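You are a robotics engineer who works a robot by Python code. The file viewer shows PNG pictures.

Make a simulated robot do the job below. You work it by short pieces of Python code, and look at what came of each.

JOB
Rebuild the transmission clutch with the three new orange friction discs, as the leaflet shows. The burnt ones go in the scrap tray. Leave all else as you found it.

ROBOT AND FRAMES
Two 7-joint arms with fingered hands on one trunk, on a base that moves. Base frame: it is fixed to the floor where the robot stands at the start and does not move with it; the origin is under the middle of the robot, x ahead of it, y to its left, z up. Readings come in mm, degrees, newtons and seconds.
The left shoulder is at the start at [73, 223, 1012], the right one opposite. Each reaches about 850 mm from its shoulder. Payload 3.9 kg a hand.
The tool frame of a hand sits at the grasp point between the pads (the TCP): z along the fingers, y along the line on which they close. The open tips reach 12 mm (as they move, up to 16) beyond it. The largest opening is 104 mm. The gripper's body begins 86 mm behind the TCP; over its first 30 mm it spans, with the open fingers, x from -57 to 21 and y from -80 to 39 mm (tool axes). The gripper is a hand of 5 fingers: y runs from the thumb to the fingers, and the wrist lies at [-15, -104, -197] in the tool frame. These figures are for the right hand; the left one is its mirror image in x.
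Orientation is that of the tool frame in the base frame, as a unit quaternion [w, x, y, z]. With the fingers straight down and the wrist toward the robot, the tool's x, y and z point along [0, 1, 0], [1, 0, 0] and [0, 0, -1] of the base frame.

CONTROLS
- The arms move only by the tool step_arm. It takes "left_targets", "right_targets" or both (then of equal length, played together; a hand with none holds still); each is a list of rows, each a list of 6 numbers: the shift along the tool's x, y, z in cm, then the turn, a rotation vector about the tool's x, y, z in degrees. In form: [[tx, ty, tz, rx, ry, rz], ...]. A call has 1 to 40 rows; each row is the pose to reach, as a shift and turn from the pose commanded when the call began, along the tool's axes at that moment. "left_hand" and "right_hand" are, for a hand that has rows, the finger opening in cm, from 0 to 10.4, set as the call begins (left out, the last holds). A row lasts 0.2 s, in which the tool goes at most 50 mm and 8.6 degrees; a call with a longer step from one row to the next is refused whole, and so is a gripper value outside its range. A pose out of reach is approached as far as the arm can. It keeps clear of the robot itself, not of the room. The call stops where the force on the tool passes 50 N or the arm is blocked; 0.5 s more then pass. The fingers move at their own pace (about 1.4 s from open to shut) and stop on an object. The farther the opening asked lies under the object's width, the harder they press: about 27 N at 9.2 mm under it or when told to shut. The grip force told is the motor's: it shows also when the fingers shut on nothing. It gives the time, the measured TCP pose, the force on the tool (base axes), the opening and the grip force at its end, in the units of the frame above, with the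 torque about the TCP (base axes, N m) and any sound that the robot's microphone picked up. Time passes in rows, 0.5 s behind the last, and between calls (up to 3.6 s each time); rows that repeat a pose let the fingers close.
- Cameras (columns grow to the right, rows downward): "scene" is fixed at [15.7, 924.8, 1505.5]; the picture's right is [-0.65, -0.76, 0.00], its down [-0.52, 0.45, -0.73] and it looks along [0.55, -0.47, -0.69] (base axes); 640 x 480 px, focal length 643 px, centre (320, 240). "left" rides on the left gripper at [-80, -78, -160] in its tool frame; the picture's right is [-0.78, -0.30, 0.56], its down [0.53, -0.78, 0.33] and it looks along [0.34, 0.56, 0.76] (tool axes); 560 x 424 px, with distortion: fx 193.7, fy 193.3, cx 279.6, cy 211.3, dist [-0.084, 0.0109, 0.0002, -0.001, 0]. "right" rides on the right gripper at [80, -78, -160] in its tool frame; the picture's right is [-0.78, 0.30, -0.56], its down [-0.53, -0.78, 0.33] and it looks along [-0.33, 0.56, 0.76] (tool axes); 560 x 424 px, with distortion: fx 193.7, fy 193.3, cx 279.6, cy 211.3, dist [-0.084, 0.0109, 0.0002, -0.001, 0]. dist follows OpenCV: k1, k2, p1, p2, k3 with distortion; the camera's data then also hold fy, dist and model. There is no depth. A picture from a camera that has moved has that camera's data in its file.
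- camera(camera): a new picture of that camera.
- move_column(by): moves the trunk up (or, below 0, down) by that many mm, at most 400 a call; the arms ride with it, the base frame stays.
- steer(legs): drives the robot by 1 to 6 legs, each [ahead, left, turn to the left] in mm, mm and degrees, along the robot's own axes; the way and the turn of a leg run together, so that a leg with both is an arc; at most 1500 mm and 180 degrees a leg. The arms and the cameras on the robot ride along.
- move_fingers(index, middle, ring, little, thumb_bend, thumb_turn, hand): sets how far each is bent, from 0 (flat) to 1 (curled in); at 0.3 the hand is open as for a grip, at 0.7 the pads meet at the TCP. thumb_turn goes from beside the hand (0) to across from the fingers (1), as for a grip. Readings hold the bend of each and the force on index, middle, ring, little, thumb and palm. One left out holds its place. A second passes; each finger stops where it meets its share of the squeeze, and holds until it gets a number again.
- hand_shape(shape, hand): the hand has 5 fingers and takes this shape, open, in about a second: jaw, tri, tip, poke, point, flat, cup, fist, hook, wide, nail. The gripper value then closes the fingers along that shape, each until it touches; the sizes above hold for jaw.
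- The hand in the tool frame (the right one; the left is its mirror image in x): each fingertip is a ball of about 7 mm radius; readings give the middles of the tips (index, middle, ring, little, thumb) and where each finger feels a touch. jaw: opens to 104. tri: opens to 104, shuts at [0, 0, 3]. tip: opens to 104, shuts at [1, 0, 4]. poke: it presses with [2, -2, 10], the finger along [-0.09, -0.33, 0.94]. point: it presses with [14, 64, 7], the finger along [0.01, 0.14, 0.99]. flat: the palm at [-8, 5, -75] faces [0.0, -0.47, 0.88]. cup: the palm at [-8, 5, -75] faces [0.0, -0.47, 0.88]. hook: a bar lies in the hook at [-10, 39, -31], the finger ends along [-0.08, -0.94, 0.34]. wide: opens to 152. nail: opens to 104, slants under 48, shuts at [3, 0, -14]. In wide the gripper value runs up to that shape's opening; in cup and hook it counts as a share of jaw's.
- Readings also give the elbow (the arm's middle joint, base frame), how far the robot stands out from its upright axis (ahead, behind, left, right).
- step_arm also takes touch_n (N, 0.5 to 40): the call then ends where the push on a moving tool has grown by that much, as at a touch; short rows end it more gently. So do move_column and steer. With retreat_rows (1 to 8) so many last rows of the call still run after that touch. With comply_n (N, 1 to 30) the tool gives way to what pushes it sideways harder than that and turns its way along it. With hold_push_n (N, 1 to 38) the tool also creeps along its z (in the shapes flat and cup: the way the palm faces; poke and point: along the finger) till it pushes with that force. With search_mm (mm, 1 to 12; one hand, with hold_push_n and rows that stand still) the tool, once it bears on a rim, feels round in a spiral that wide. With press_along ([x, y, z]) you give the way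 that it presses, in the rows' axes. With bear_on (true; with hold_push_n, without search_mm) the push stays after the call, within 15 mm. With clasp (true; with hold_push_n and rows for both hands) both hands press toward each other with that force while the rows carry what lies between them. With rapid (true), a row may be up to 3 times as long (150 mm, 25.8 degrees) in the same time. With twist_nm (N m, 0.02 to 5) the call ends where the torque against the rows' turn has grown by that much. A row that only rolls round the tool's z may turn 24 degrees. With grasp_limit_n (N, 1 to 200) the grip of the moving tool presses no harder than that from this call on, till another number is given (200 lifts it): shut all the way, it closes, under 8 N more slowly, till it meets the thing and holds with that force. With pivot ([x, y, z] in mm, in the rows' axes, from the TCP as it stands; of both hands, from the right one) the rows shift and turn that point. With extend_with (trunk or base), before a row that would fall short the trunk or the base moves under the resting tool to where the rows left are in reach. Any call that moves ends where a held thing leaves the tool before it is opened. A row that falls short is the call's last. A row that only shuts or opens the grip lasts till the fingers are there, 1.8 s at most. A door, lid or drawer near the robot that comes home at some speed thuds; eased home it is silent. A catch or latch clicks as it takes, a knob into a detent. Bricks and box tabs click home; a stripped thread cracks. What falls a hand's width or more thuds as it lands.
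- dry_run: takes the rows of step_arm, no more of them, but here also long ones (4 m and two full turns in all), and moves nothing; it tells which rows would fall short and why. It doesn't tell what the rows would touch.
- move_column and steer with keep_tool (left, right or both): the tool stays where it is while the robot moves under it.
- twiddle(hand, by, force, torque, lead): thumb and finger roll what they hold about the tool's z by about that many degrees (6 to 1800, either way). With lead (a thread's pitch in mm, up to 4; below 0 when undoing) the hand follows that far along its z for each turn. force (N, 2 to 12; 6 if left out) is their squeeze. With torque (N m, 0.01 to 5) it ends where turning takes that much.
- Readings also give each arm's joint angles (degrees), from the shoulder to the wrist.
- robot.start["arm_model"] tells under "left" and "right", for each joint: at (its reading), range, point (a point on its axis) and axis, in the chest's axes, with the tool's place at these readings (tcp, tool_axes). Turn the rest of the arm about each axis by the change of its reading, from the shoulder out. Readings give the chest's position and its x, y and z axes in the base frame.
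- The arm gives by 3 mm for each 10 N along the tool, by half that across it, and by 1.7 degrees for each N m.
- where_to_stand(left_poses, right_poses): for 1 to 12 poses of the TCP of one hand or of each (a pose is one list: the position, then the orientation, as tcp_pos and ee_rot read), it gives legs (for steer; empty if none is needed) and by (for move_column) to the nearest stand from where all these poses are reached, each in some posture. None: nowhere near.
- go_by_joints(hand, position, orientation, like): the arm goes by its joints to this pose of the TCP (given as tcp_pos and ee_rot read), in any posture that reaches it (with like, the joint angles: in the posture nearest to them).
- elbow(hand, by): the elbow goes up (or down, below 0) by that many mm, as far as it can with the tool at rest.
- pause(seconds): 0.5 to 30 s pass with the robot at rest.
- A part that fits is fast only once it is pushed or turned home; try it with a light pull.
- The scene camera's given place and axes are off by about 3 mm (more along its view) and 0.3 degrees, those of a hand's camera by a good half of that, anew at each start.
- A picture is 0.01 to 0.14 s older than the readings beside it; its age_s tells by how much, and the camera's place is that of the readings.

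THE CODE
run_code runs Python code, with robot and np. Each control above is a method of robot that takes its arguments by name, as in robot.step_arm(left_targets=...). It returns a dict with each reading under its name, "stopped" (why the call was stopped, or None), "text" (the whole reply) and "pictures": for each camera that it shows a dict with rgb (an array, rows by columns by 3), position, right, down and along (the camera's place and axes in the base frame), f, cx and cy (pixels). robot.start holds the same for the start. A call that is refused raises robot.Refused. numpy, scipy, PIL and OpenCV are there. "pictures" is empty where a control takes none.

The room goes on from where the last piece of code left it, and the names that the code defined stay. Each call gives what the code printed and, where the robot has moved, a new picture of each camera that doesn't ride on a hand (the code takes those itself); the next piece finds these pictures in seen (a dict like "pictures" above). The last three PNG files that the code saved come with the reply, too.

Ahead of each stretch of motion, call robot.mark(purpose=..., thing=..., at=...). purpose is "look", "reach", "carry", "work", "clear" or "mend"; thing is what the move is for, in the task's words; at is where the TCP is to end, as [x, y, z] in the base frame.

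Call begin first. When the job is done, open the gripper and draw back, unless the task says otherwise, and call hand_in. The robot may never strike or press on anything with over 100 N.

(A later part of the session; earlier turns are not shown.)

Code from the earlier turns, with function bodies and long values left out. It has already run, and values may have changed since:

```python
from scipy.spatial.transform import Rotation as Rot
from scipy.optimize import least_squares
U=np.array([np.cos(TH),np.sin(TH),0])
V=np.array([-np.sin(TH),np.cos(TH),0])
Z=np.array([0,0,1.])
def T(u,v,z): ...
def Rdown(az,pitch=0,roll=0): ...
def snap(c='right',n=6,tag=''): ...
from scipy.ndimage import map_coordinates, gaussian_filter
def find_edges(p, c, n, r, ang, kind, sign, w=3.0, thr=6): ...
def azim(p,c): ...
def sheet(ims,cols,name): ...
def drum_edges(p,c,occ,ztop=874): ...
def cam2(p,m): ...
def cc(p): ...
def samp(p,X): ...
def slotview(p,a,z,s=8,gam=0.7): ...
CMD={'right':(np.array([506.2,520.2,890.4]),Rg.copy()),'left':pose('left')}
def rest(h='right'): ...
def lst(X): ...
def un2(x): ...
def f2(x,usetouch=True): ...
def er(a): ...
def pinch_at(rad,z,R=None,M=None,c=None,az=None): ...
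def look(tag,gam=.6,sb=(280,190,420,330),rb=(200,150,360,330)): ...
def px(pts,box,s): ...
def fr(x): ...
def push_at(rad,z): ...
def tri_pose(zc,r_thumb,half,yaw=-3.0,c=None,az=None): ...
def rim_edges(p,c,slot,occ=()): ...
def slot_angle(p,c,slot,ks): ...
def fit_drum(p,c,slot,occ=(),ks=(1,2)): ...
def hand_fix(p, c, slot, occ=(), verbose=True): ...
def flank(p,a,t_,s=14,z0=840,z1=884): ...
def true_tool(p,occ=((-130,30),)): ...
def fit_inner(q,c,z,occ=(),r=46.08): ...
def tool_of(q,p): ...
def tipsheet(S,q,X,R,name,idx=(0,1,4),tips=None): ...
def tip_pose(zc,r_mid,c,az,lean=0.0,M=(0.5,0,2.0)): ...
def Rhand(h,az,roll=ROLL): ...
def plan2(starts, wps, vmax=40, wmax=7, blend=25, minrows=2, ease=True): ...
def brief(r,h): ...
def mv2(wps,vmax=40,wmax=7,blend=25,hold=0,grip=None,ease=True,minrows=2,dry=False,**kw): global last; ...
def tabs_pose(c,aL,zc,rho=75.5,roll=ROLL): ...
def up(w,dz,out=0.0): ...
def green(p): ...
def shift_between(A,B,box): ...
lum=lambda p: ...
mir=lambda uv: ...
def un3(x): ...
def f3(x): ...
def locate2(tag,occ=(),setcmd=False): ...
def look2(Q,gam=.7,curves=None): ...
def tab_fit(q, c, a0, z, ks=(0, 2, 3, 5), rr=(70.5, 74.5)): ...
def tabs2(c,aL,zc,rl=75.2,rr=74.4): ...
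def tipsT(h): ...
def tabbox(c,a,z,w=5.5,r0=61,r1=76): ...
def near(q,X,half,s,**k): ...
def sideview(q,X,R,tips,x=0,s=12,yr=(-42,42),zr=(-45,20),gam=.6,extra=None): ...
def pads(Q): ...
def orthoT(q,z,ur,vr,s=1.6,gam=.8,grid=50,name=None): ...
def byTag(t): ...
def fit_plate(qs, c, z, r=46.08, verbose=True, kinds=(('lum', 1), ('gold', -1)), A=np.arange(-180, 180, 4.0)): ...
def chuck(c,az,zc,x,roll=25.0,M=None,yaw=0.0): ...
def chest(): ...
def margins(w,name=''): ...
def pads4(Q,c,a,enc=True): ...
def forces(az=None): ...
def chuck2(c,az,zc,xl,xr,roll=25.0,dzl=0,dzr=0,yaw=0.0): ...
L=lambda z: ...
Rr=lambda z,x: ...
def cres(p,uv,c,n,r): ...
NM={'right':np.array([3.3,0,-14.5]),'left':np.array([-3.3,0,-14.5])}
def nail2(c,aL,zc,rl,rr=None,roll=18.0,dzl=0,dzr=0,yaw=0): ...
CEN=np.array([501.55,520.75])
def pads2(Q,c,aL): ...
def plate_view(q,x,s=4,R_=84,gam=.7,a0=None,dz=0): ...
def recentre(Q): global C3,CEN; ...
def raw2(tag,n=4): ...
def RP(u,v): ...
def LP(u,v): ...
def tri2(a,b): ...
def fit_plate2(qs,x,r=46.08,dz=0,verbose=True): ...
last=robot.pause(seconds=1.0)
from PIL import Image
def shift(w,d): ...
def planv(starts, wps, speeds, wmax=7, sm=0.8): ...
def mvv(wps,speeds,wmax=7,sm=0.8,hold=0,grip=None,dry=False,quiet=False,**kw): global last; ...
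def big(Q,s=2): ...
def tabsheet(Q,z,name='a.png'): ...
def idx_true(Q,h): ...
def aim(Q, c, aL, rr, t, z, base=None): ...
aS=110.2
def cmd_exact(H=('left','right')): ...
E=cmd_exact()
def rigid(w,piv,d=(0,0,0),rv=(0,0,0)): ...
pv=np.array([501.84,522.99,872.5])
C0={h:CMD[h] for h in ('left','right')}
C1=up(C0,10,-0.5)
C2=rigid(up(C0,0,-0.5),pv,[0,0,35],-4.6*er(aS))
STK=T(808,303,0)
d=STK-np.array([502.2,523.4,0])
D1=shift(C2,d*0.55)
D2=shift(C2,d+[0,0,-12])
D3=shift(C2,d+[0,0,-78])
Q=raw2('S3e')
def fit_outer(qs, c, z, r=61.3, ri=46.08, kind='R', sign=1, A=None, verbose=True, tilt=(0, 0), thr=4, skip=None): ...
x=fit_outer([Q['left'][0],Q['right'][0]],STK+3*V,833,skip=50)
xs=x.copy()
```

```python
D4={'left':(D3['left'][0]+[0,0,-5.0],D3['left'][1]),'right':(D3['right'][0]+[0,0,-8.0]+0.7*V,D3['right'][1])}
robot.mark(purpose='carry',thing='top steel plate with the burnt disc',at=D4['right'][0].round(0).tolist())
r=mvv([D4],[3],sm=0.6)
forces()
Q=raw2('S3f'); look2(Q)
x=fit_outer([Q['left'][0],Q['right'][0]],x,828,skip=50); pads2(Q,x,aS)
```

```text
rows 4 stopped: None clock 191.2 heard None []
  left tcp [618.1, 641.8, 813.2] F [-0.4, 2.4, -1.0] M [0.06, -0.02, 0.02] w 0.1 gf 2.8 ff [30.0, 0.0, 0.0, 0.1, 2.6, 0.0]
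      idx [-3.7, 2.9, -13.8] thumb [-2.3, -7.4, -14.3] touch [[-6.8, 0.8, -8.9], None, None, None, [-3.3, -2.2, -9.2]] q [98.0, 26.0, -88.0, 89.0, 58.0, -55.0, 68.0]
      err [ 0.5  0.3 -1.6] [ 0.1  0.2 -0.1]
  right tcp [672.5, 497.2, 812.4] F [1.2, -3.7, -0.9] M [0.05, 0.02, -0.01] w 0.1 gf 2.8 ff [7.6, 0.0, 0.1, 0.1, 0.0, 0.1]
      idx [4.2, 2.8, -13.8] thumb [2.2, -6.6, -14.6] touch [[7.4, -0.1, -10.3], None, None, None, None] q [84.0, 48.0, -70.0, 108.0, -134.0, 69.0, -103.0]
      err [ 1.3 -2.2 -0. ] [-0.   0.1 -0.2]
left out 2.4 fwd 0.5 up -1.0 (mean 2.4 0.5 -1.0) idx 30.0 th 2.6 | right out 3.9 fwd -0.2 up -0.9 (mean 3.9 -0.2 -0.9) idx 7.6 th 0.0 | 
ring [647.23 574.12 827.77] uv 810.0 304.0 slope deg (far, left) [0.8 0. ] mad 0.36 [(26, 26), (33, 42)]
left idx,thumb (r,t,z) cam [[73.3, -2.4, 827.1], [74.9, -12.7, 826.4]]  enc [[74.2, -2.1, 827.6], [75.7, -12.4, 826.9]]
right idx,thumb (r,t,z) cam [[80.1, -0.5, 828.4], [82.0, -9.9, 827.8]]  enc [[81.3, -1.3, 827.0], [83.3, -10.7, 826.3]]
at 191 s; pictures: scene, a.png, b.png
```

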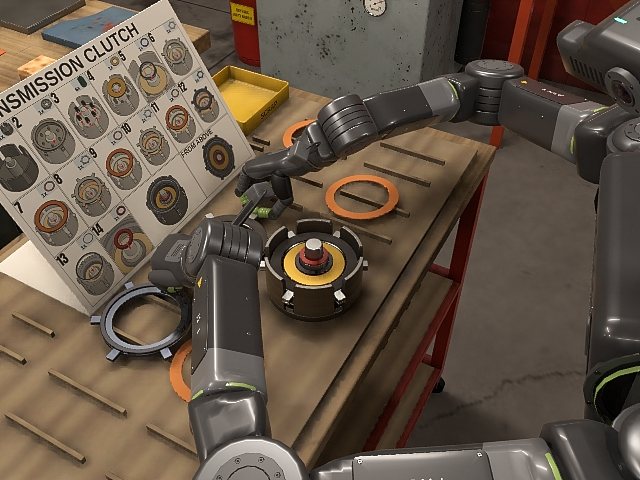

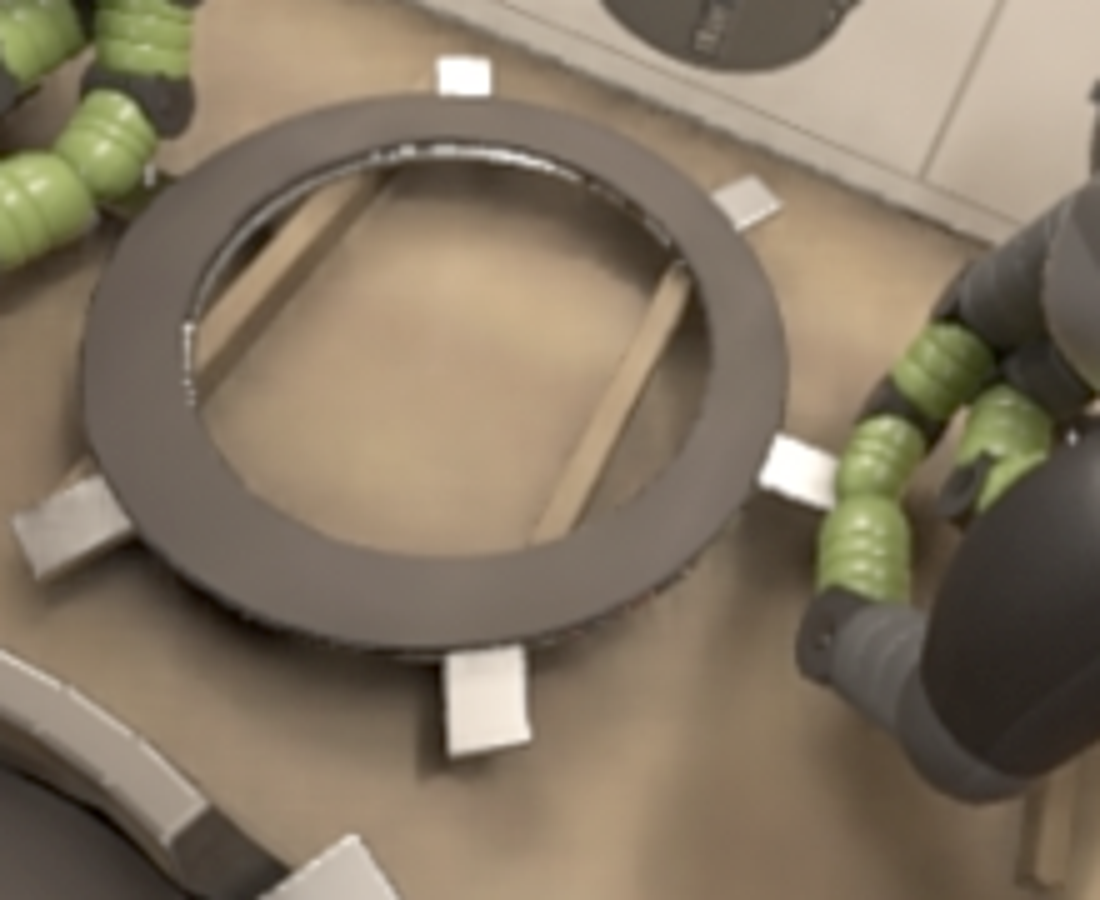

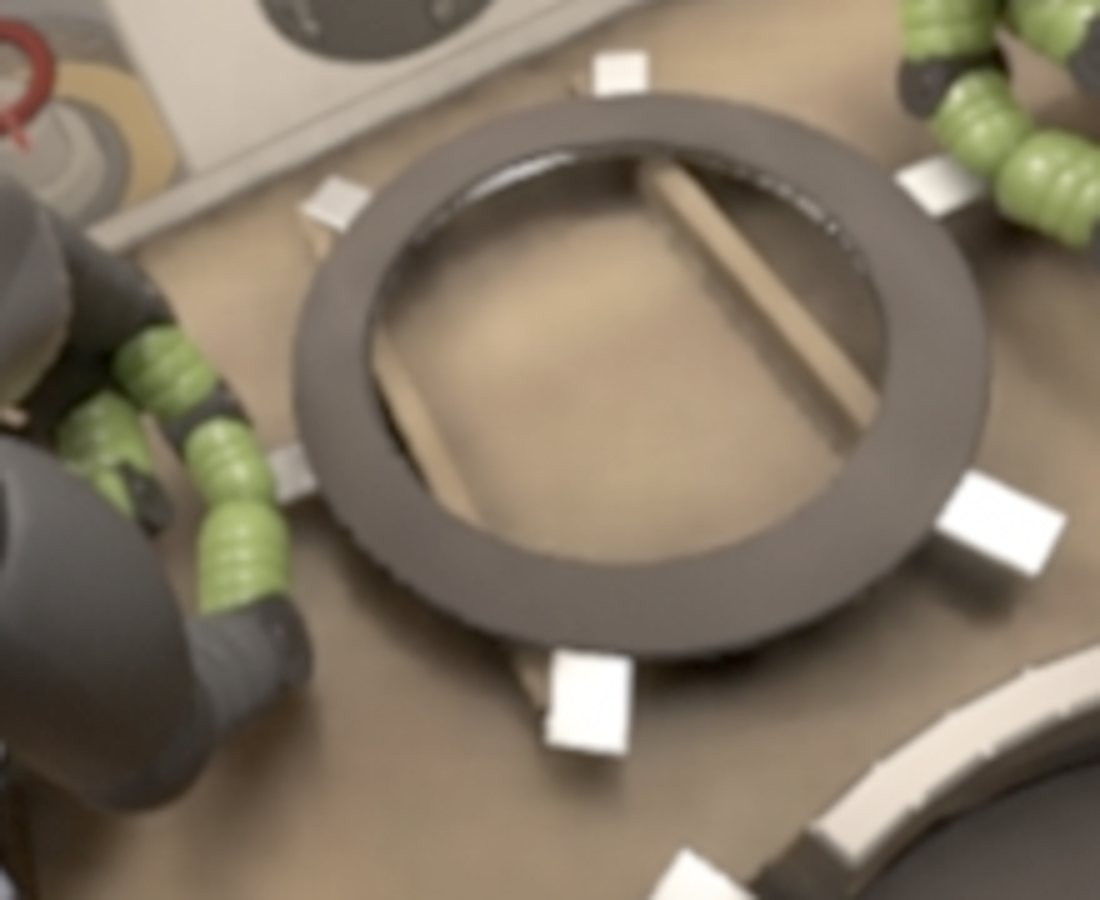

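```python
D5={'left':(D4['left'][0]+[0,0,-2.5]+2.0*V,D4['left'][1]),'right':(D4['right'][0]+[0,0,-1.5]-2*V,D4['right'][1])}
D6={'left':(D4['left'][0]+[0,0,-2.5]+8.0*V,D4['left'][1]),'right':(D4['right'][0]+[0,0,-1.5]-8*V,D4['right'][1])}
robot.mark(purpose='clear',thing='top steel plate with the burnt disc',at=D6['right'][0].round(0).tolist())
r=mvv([D5,D6],[1.5,1.0],sm=0.5)
forces()
Q=raw2('S3g'); look2(Q)
x=fit_outer([Q['left'][0],Q['right'][0]],x,828,skip=50); pads2(Q,x,aS)
```

```text
rows 10 stopped: None clock 193.9 heard None []
  left tcp [615.0, 646.7, 813.8] F [1.4, -2.6, 3.2] M [0.26, 0.03, -0.03] w 0.1 gf 3.1 ff [26.7, 0.0, 2.8, 0.0, 2.5, 0.1]
      idx [-3.7, 2.9, -13.8] thumb [-2.3, -7.4, -14.3] touch [[-4.4, 1.7, -9.0], None, [32.9, 19.0, -29.3], None, [-2.6, -2.1, -11.4]] q [98.0, 26.0, -88.0, 90.0, 58.0, -54.0, 68.0]
      err [ 0.3 -2.3  1.5] [ 0.1  0.2 -0.3]
  right tcp [675.5, 491.6, 810.5] F [-0.2, -0.4, 0.1] M [0.0, 0.02, -0.02] w 0.1 gf 2.6 ff [0.1, 0.1, 0.1, 0.1, 0.1, 0.1]
      idx [3.4, 1.7, -13.7] thumb [2.2, -6.6, -14.6] touch None q [83.0, 49.0, -70.0, 108.0, -134.0, 68.0, -103.0]
      err [ 1.4 -0.3 -0.4] [-0.   0.3 -0.3]
left out -2.9 fwd 0.4 up 3.2 (mean -2.9 0.4 3.2) idx 26.7 th 2.5 | right out 0.3 fwd -0.3 up 0.1 (mean 0.3 -0.3 0.1) idx 0.1 th 0.1 | 
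ring [644.33 576.7  828.22] uv 808.2 307.5 slope deg (far, left) [ 0.3 -0.5] mad 0.28 [(33, 37), (34, 32)]
left idx,thumb (r,t,z) cam [[75.8, -0.7, 826.6], [77.3, -11.0, 825.9]]  enc [[76.4, -1.5, 828.2], [77.9, -11.8, 827.6]]
right idx,thumb (r,t,z) cam [[92.1, -0.7, 826.5], [93.4, -9.0, 826.2]]  enc [[91.7, 0.4, 824.7], [93.0, -7.9, 824.5]]
at 194 s; pictures: scene, a.png, b.png
```

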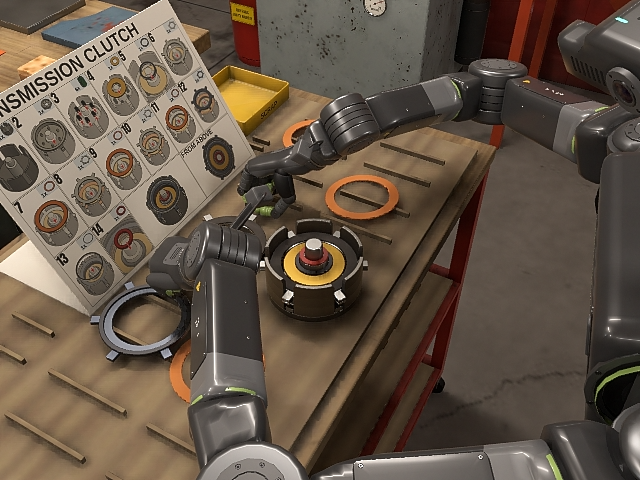

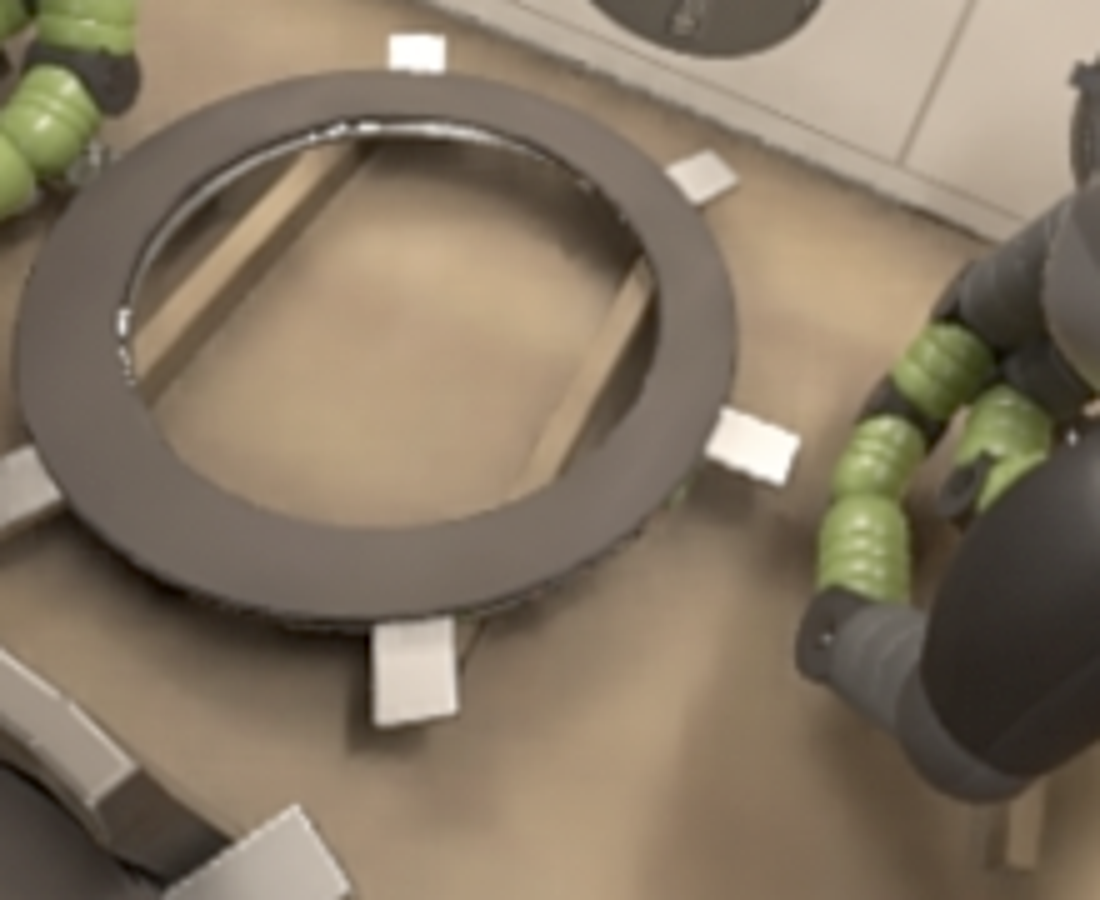

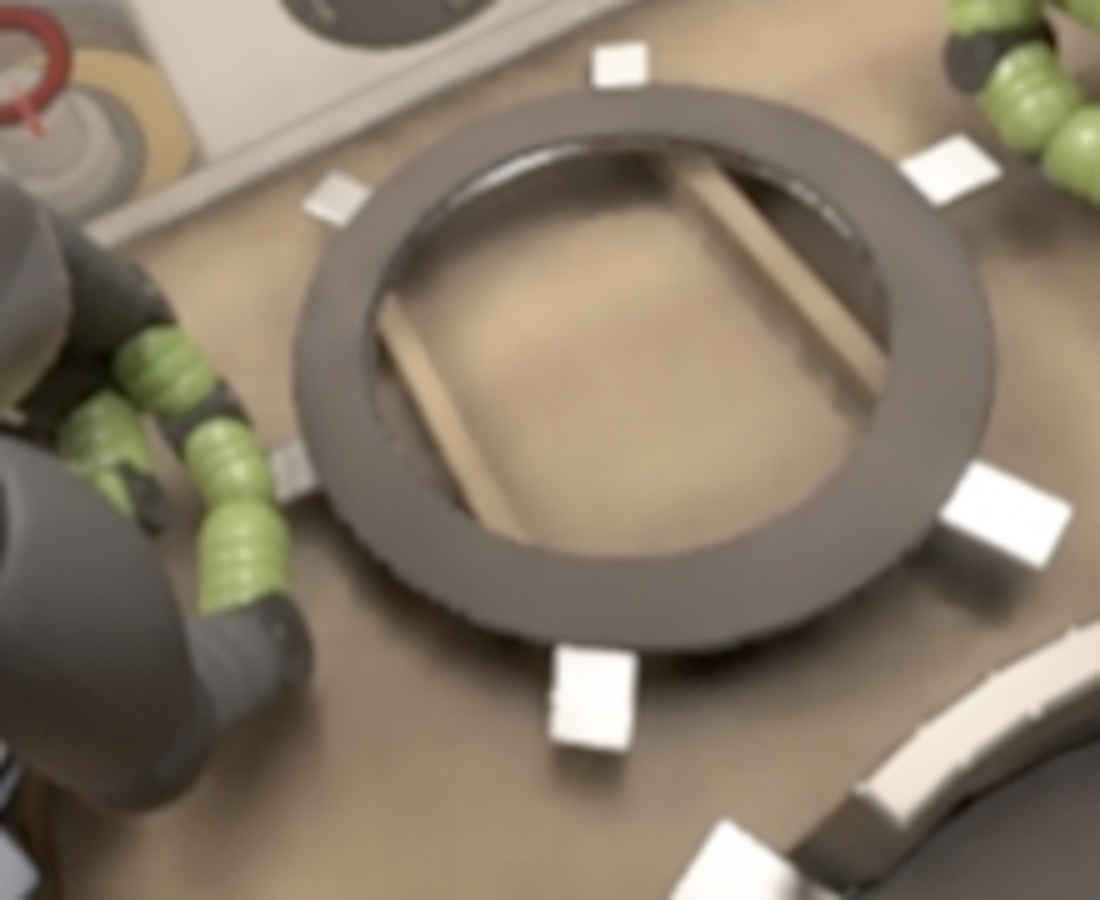

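```python
def planeview(q,O,e1,e2,r1,r2,s=3,gam=.8):
    a=np.arange(r1[1],r1[0],-1/s); b=np.arange(r2[1],r2[0],-1/s)
    return samp(q,O+a[:,None,None]*e1+b[None,:,None]*e2).astype(float)
best=[]
for u0 in np.arange(885,906,2.):
    for lean in np.arange(10,50,2.):
        e1=np.cos(np.radians(lean))*Z+np.sin(np.radians(lean))*U
        a,b=[planeview(Q[h][0],T(u0,0,811.6),e1,V,(10,200),(240,360),s=1).mean(2) for h in ('left','right')]
        a=a-gaussian_filter(a,8); b=b-gaussian_filter(b,8)
        best.append(((a*b).mean()/a.std()/b.std(),u0,lean))
best.sort(reverse=True); print(best[:5])
_,u0,lean=best[0]; e1=np.cos(np.radians(lean))*Z+np.sin(np.radians(lean))*U
sheet([Image.fromarray(planeview(Q[h][0],T(u0,0,811.6),e1,V,(-10,200),(220,380)).clip(0,255).astype(np.uint8)) for h in ('left','right')],2,'a.png')
X,R=Q['right'][1],Q['right'][2]
sideview(Q['left'][0],X,R,np.array(last['right_fingertips'])[[0,4]],x=0,s=6,yr=(-90,80),zr=(-130,15)).save('b.png')
```

```text
[(np.float64(0.4728907583638117), np.float64(891.0), np.float64(32.0)), (np.float64(0.47111647816082347), np.float64(893.0), np.float64(32.0)), (np.float64(0.47069677645108865), np.float64(895.0), np.float64(30.0)), (np.float64(0.47017330860630424), np.float64(897.0), np.float64(30.0)), (np.float64(0.4590785805577659), np.float64(887.0), np.float64(34.0))]
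view dir in tool [ 0.78 -0.34 -0.53]
at 194 s; pictures: a.png, b.png
```

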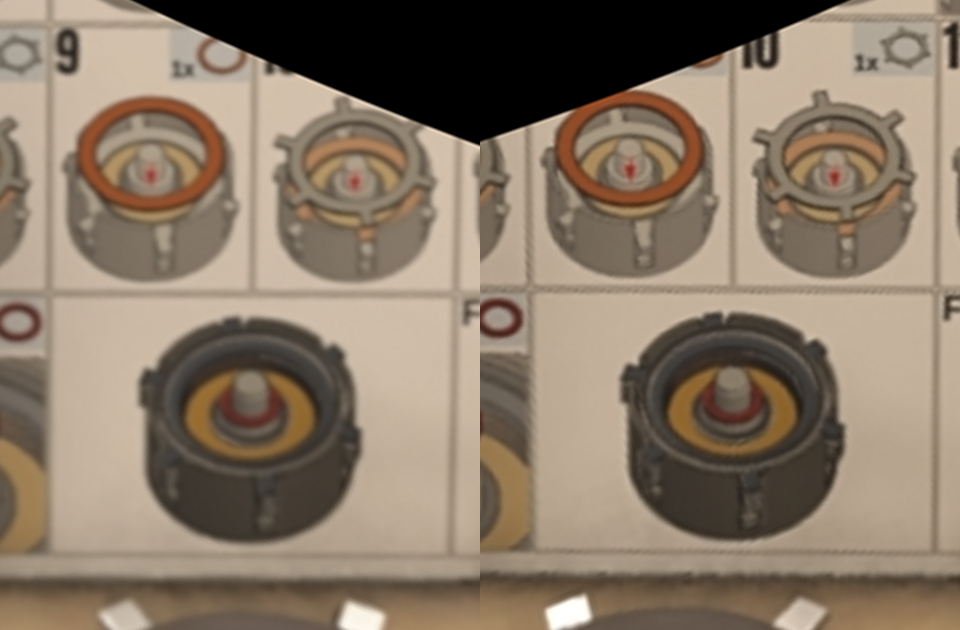

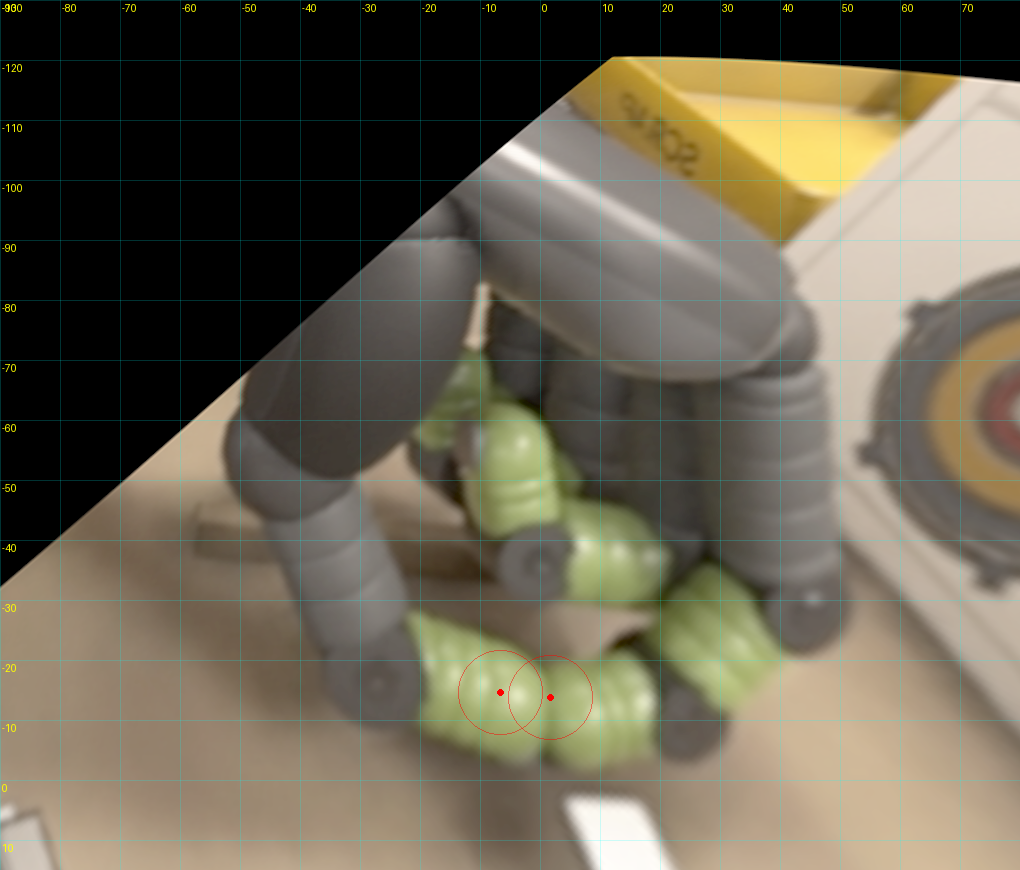

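```python
bl=CMD['left'][0]+CMD['left'][1]@np.array([-3.7,2.9,-13.8])
L1=rigid({'left':CMD['left']},bl,2.5*Z-6.5*V,4*U)['left']
print('left z axis',L1[1][:,2]@V, CMD['left'][1][:,2]@V)
Rr=Rhand('right',21,18)
Rt=lambda u,v,z:(T(u,v,z)-Rr@NM['right'],Rr)
r0=CMD['right']
M1={'left':(CMD['left'][0]+2.5*Z-2*V,CMD['left'][1]),'right':(r0[0]+18*Z,r0[1])}
M2={'left':L1,'right':Rt(843,264,844)}
M3={'left':L1,'right':Rt(845,266,838)}
robot.mark(purpose='mend',thing='top steel plate, its tab caught in the left fingertip',at=M3['right'][0].round(0).tolist())
r=mvv([M1,M2,M3],[12,14,6],sm=0.6)
r=mvv([{'right':Rt(845,266,824)}],[2.5],sm=0.4,touch_n=11)
brief(r,'left')
Q=raw2('S3h'); look2(Q)
```

```text
left z axis -0.23545716600602917 -0.3025121050762418
rows 9 stopped: None clock 196.0 heard None []
  left tcp [618.1, 644.2, 814.5] F [0.3, 0.7, -0.8] M [0.03, 0.01, -0.04] w 0.1 gf 2.7 ff [11.7, 0.0, 0.0, 0.0, 2.2, 0.1]
      idx [-3.7, 2.9, -13.8] thumb [-2.3, -7.4, -14.3] touch [[-5.0, 2.0, -8.8], None, None, None, [-2.2, -2.2, -10.0]] q [100.0, 24.0, -89.0, 89.0, 57.0, -58.0, 68.0]
      err [ 1.4  0.3 -0.2] [-0.   0.1 -0. ]
  right tcp [691.9, 551.9, 823.2] F [0.9, 0.3, 0.3] M [-0.01, -0.02, -0.01] w 0.1 gf 3.5 ff [0.0, 0.0, 0.0, 0.1, 0.0, 0.1]
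      idx [3.4, 1.7, -13.7] thumb [2.2, -6.6, -14.6] touch None q [88.0, 37.0, -70.0, 93.0, -127.0, 70.0, -110.0]
      err [-1.2 -0.5  0. ] [0.  0.1 0.1]
rows 7 stopped: stopped in row 6 (right hand): the force on the tool changed by as much as was asked; the commanded pose now lies on the row's line, as far along as the tool got clock 197.8 heard None []
  right tcp [692.5, 553.5, 820.3] F [0.5, -0.2, 3.1] M [-0.02, 0.01, 0.03] w 0.1 gf 3.3 ff [0.0, 0.0, 0.0, 0.0, 0.1, 0.1]
      idx [4.4, 3.5, -14.4] thumb [2.2, -6.6, -14.6] touch None q [88.0, 37.0, -70.0, 92.0, -127.0, 70.0, -110.0]
      err [-0.6  1.1 -0.2] [0.  0.1 0.1]
  left tcp [618.1, 644.1, 814.1] F [-0.7, 0.0, -1.0] M [0.04, 0.02, 0.02] w 0.1 gf 3.3 ff [12.7, 0.0, 0.0, 0.0, 2.7, 0.0]
      idx [-3.7, 2.9, -13.8] thumb [-2.3, -7.4, -14.3] touch [[-5.1, 1.7, -9.6], None, None, None, [-3.0, -1.7, -9.8]] q [100.0, 24.0, -89.0, 89.0, 57.0, -58.0, 67.0]
at 198 s; pictures: scene, a.png, b.png
```

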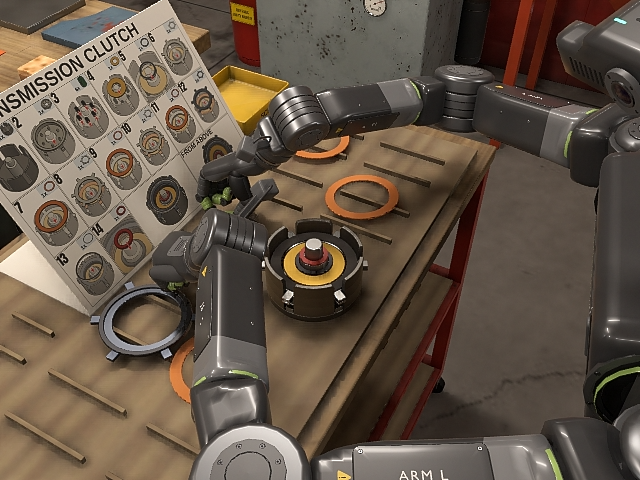

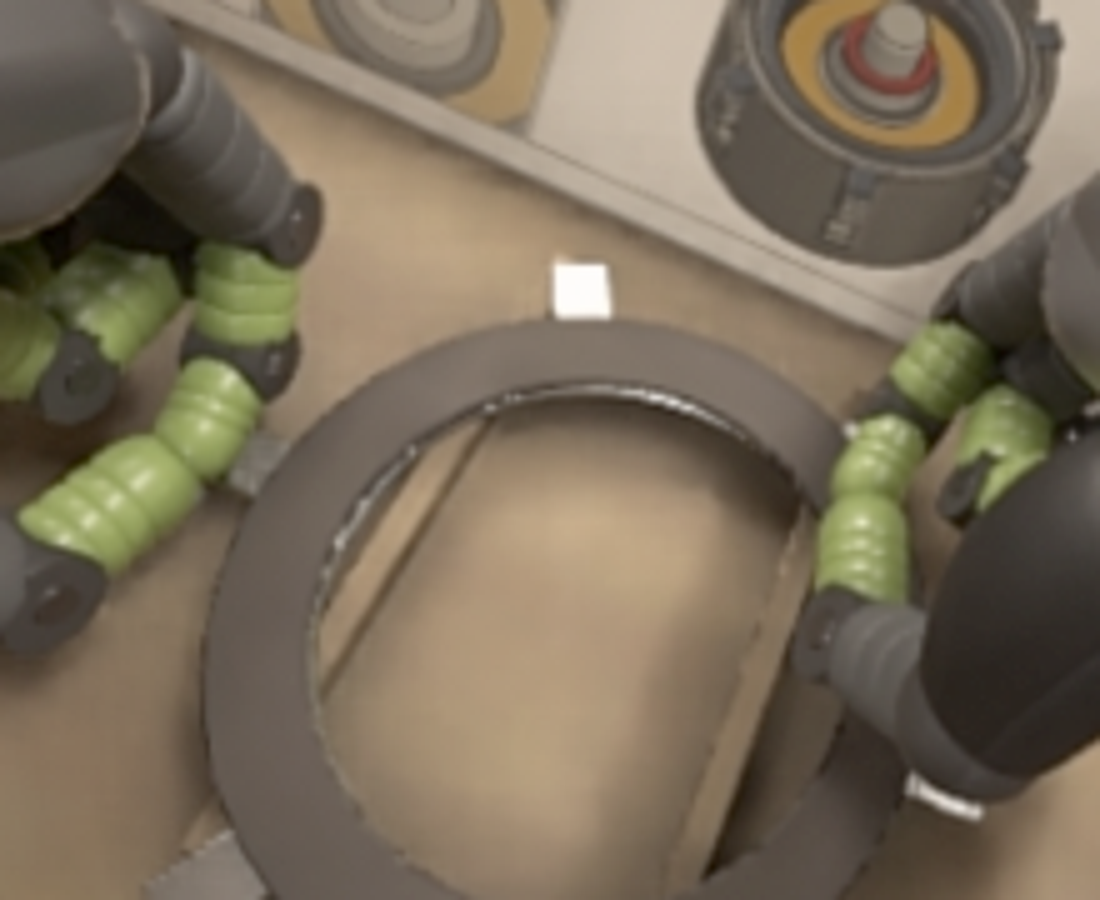

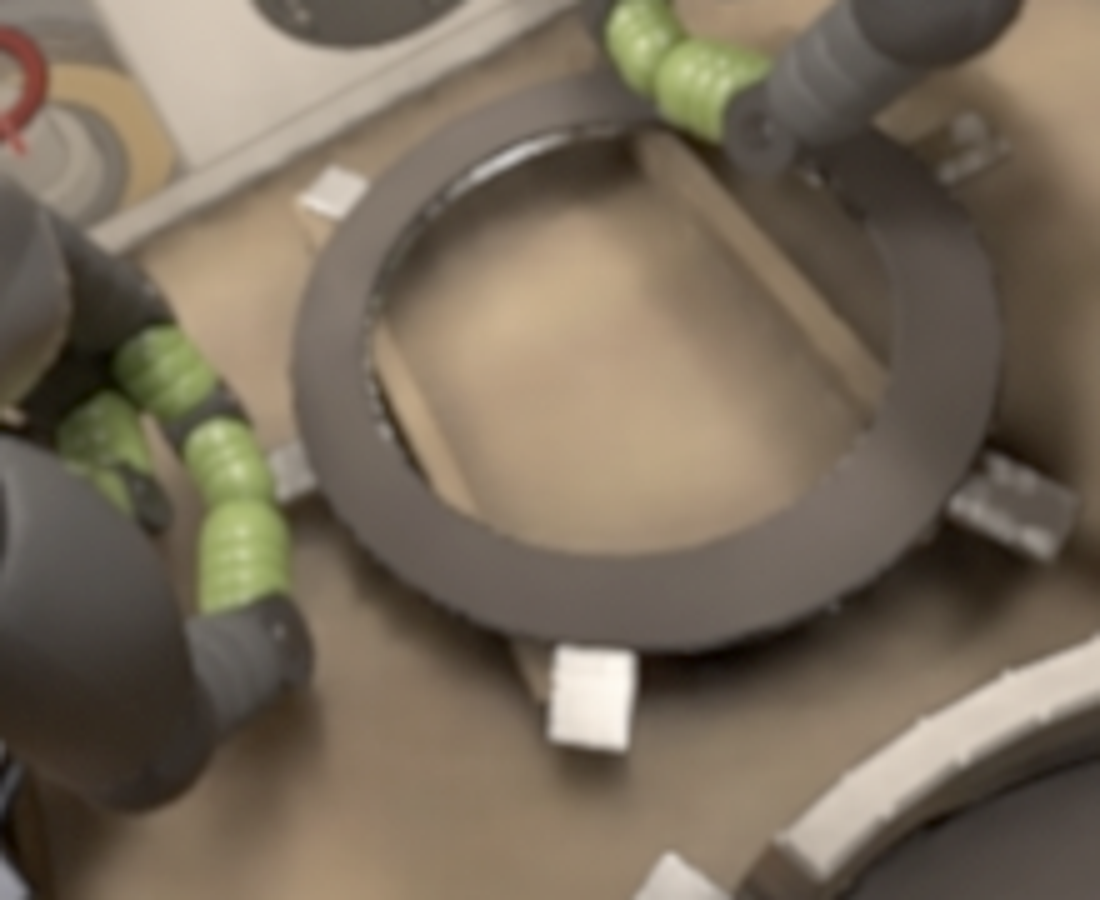

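```python
CMD.update(cmd_exact(('right',)))
bl=CMD['left'][0]+CMD['left'][1]@np.array([-3.7,2.9,-13.8])
Rp=(CMD['right'][0]-3.0*Z,CMD['right'][1])
La=(CMD['left'][0]-0.7*Z,CMD['left'][1])
Lb=rigid({'left':La},bl,11*V,2.5*U)['left']
robot.mark(purpose='mend',thing='top steel plate, its tab caught in the left fingertip',at=Lb[0].round(0).tolist())
r=mvv([{'left':La,'right':Rp},{'left':Lb,'right':Rp}],[1.5,2.0],sm=0.5)
Q=raw2('S3i'); look2(Q)
x=fit_outer([Q['left'][0],Q['right'][0]],x,828,skip=50); pads2(Q,x,aS)
```

```text
rows 9 stopped: None clock 199.9 heard None []
  left tcp [612.4, 654.8, 813.7] F [0.3, -0.1, 0.6] M [-0.02, -0.01, -0.02] w 0.1 gf 3.3 ff [0.1, 0.1, 0.0, 0.0, 0.1, 0.0]
      idx [-3.7, 2.9, -13.8] thumb [-2.3, -7.4, -14.3] touch None q [100.0, 24.0, -89.0, 89.0, 57.0, -59.0, 66.0]
      err [-0.1  0.  -0.4] [ 0.3  0.3 -0.1]
  right tcp [692.5, 553.0, 820.1] F [0.5, 0.0, 6.3] M [-0.01, 0.01, 0.01] w 0.1 gf 3.1 ff [0.0, 0.1, 0.0, 0.0, 0.0, 0.0]
      idx [4.4, 3.5, -14.4] thumb [2.5, -7.3, -15.8] touch None q [88.0, 37.0, -70.0, 92.0, -127.0, 70.0, -110.0]
      err [-0.5  0.5  2.6] [0.1 0.1 0.1]
ring [646.08 571.77 826.21] uv 808.1 302.3 slope deg (far, left) [1.2 0.4] mad 0.24 [(26, 34), (30, 37)]
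left idx,thumb (r,t,z) cam [[87.5, -0.6, 828.2], [89.1, -10.8, 827.7]]  enc [[88.4, -1.1, 828.1], [90.0, -11.3, 827.6]]
right idx,thumb (r,t,z) cam [[34.5, 40.6, 836.2], [36.9, 29.8, 836.9]]  enc [[33.9, 40.6, 835.2], [36.3, 29.8, 835.9]]
at 200 s; pictures: scene, a.png, b.png
```

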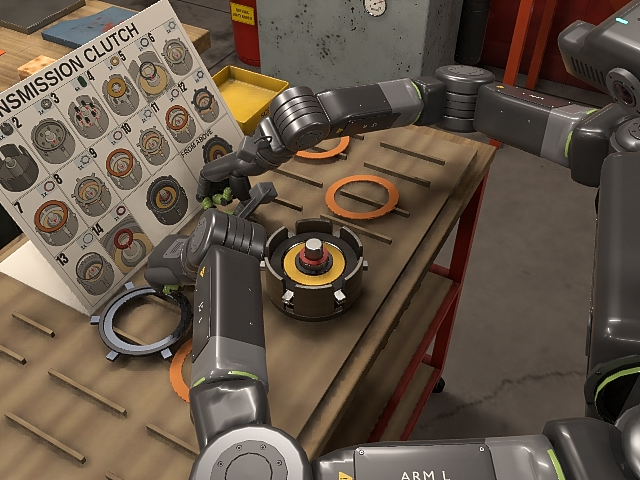

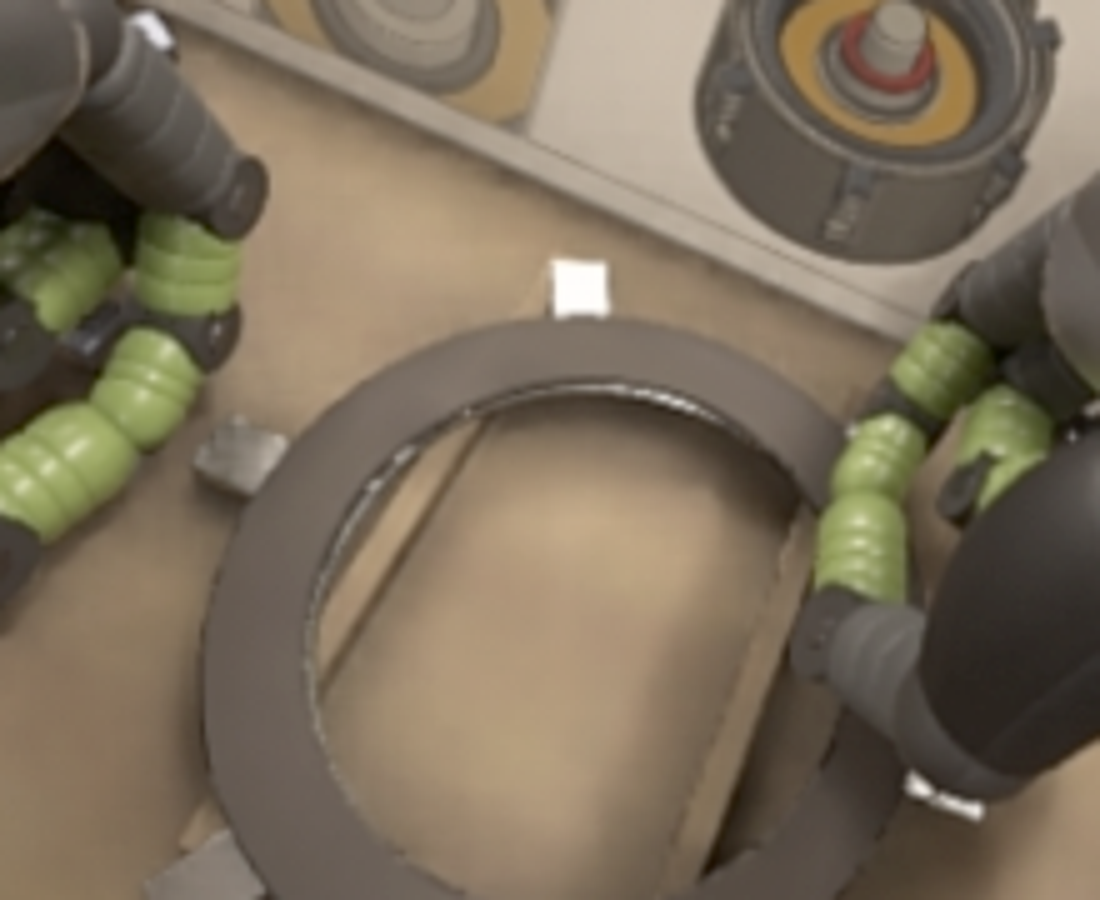

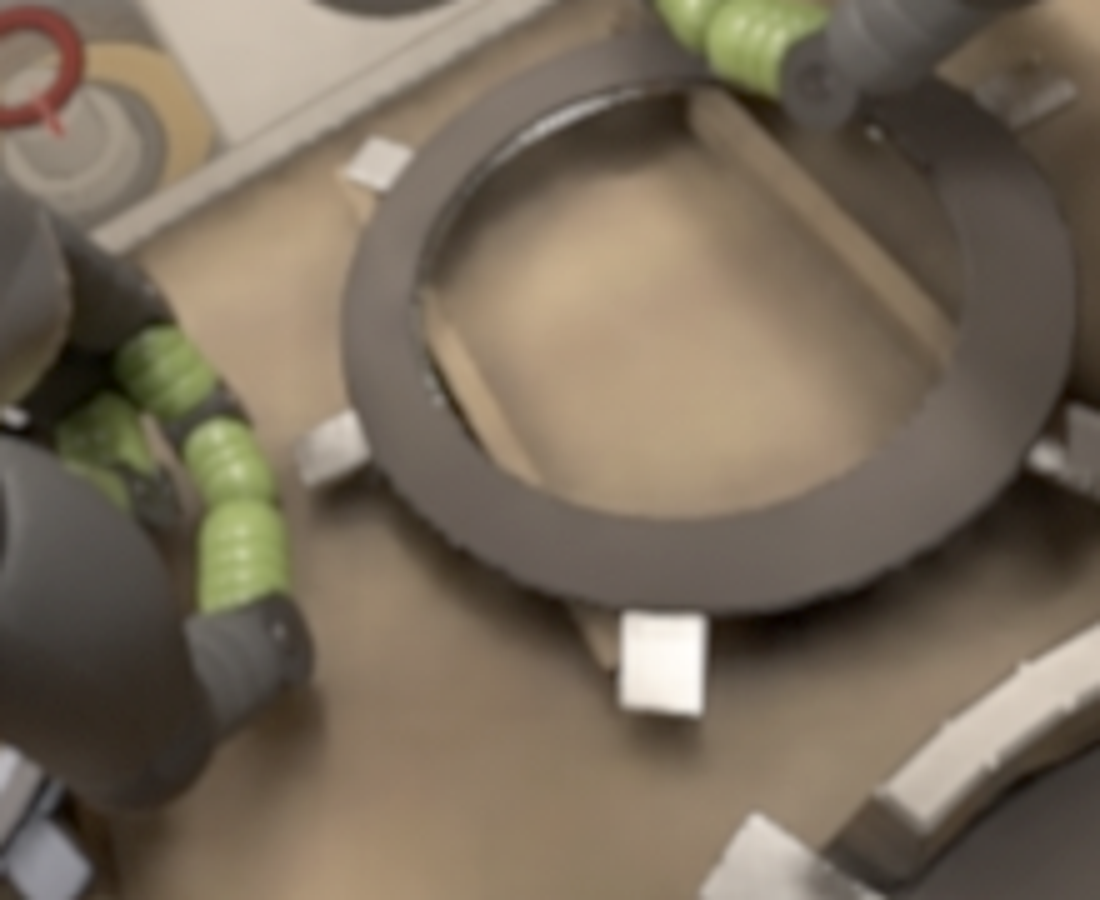

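```python
cpos,cR=chest()
for az in (21,51,81,89,-31):
    margins({'right':(T(808,302,828),Rdown(az))},'stack az%d'%az)
for az in (-40,-20,0,20,45,65):
    for z in (815,860):
        margins({'right':(np.array([967,325,z]),Rdown(az))},'tray az%d z%d'%(az,z))
for az in (-20,0,21,50):
    margins({'right':(T(822,-5,825),Rdown(az))},'A az%d'%az)
    margins({'right':(T(679,100,820),Rdown(az))},'B az%d'%az)
for az in (21,50,80,110):
    margins({'right':(T(696,492,815),Rdown(az)),'left':(T(696,492,815),Rdown(az-60))},'C az%d'%az)
ps_=snap('scene',10,'tray')
q=cc(ps_); near(q,np.array([967,325,830]),60,9,gamma=0.9,grid=10).save('a.png')
```

```text
stack az21 r q[95, 26, -78, 92, -132, 89, -108] err 0.0 margin 26(j6)
stack az51 r q[94, 32, -75, 92, -120, 71, -140] err 0.0 margin 32(j7)
stack az81 r q[111, 35, -100, 88, -90, 47, -172] err 16.4 margin 0(j7)
stack az89 r q[116, 34, -107, 92, -90, 42, -172] err 38.4 margin 0(j7)
stack az-31 r q[98, 9, -80, 72, -131, 115, -67] err 0.0 margin 0(j6)
tray az-40 z815 r q[102, 16, -88, 7, -126, 68, -112] err 25.7 margin 5(j4)
tray az-40 z860 r q[105, 16, -77, 7, -137, 71, -115] err 26.4 margin 5(j4)
tray az-20 z815 r q[102, 18, -76, 7, -129, 61, -134] err 10.1 margin 5(j4)
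tray az-20 z860 r q[106, 18, -78, 7, -127, 64, -136] err 11.0 margin 5(j4)
tray az0 z815 r q[101, 21, -67, 7, -124, 55, -161] err 3.2 margin 5(j4)
tray az0 z860 r q[106, 21, -72, 7, -120, 59, -161] err 4.2 margin 5(j4)
tray az20 z815 r q[104, 34, -97, 28, -90, 49, -172] err 15.0 margin 0(j7)
tray az20 z860 r q[108, 34, -97, 28, -90, 53, -172] err 16.2 margin 0(j7)
tray az45 z815 r q[110, 44, -110, 51, -90, 37, -172] err 67.8 margin 0(j7)
tray az45 z860 r q[114, 45, -109, 52, -90, 42, -172] err 69.8 margin 0(j7)
tray az65 z815 r q[120, 45, -132, 63, -90, 22, -172] err 113.8 margin 0(j7)
tray az65 z860 r q[123, 46, -129, 64, -90, 27, -172] err 117.5 margin 0(j7)
A az-20 r q[91, 58, -72, 97, -133, 96, -96] err 0.0 margin 19(j6)
B az-20 r q[94, 54, -79, 128, -125, 115, -66] err 0.0 margin 0(j6)
A az0 r q[89, 63, -71, 100, -128, 82, -115] err 0.0 margin 33(j6)
B az0 r q[88, 61, -72, 132, -129, 103, -87] err 0.0 margin 12(j4)
A az21 r q[88, 68, -69, 99, -118, 69, -138] err 0.0 margin 34(j7)
B az21 r q[87, 69, -71, 133, -127, 85, -108] err 0.0 margin 11(j4)
A az50 r q[122, 69, -114, 94, -90, 47, -172] err 12.5 margin 0(j7)
B az50 r q[86, 76, -70, 129, -112, 64, -144] err 0.0 margin 15(j4)
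C az21 r q[96, -5, -82, 82, -135, 99, -90] err 0.0 margin 16(j6) | l q[90, 45, -73, 98, 95, -64, -21] err 0.0 margin 46(j4)
C az50 r q[95, 4, -82, 89, -131, 81, -115] err 0.0 margin 27(j2) | l q[102, 48, -89, 109, 75, -56, 25] err 0.0 margin 35(j4)
C az80 r q[93, 9, -78, 87, -117, 67, -151] err 0.0 margin 21(j7) | l q[105, 43, -92, 114, 57, -72, 67] err 0.0 margin 30(j4)
C az110 r q[113, 11, -104, 88, -90, 40, -172] err 38.7 margin 0(j7) | l q[105, 34, -93, 112, 55, -93, 98] err 0.0 margin 22(j6)
at 200 s; pictures: a.png
```

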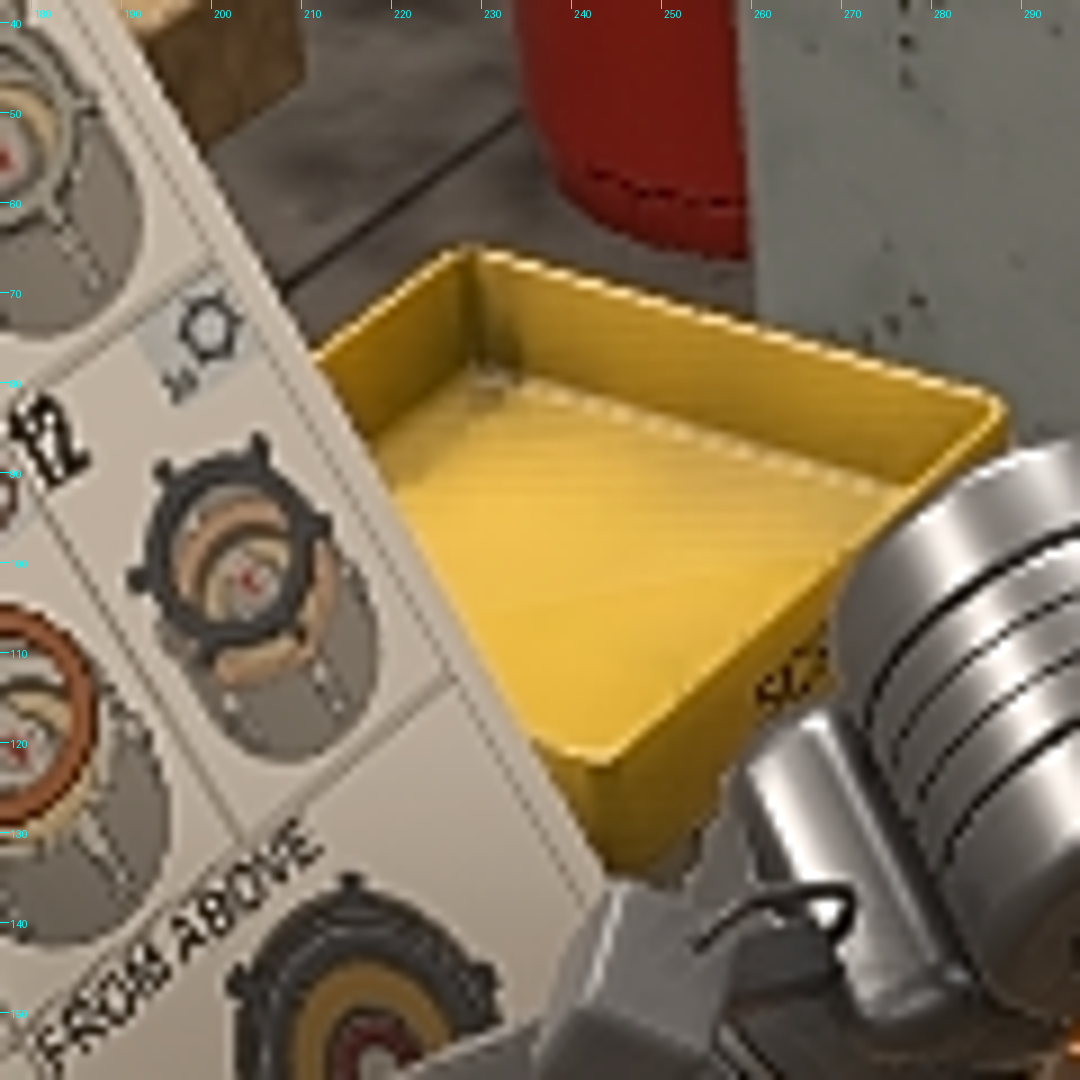

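```python
cF=x[:2].copy()
Lw=nail2(CEN,110,874,92)['left']
Rg=Rdown(28)
N1={'left':(CMD['left'][0]+35*Z,CMD['left'][1]),'right':(CMD['right'][0]+30*Z,CMD['right'][1])}
N2={'left':(Lw[0]+8*Z+40*U+3*V,Lw[1]),'right':(T(825,280,885),Rhand('right',25,8))}
N3={'left':Lw,'right':(np.r_[cF,895]+3*Rg[:,0]+3*Rg[:,1],Rg)}
robot.mark(purpose='reach',thing='burnt friction disc',at=N3['right'][0].round(0).tolist())
r=mvv([N1,N2,N3],[18,35,30],sm=0.8,quiet=True)
last=robot.hand_shape(shape='wide',hand='right'); brief(last,'right'); print(last['right_fingertips'],last['right_bend'],last['stopped'])
Q=raw2('F3a'); big(Q)
```

```text
rows 9 stopped: None clock 202.2 heard None []
      err [ 1.9 -0.5  0.1] [ 0.2  0.1 -0.1]
      err [ 0.3  1.4 -1.8] [-0.2  0.1 -0. ]
  right tcp [647.5, 577.3, 893.2] F [0.4, -0.1, 0.2] M [0.03, -0.03, 0.0] w 145.2 gf 0.0 ff [0.0, 0.1, 0.0, 0.1, 0.1, 0.1]
      idx [4.4, 77.8, -12.0] thumb [-1.8, -81.2, -12.3] touch None q [102.0, 26.0, -75.0, 90.0, -124.0, 89.0, -118.0]
[[4.4, 77.8, -12.0], [-10.9, 74.7, -9.2], [-29.1, 77.2, -13.1], [-44.6, 69.0, -28.5], [-1.8, -81.2, -12.3]] [0.18, 0.21, 0.18, 0.13, 0.0, 1.0] None
at 203 s; pictures: scene, now_right.png, now_left.png
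```

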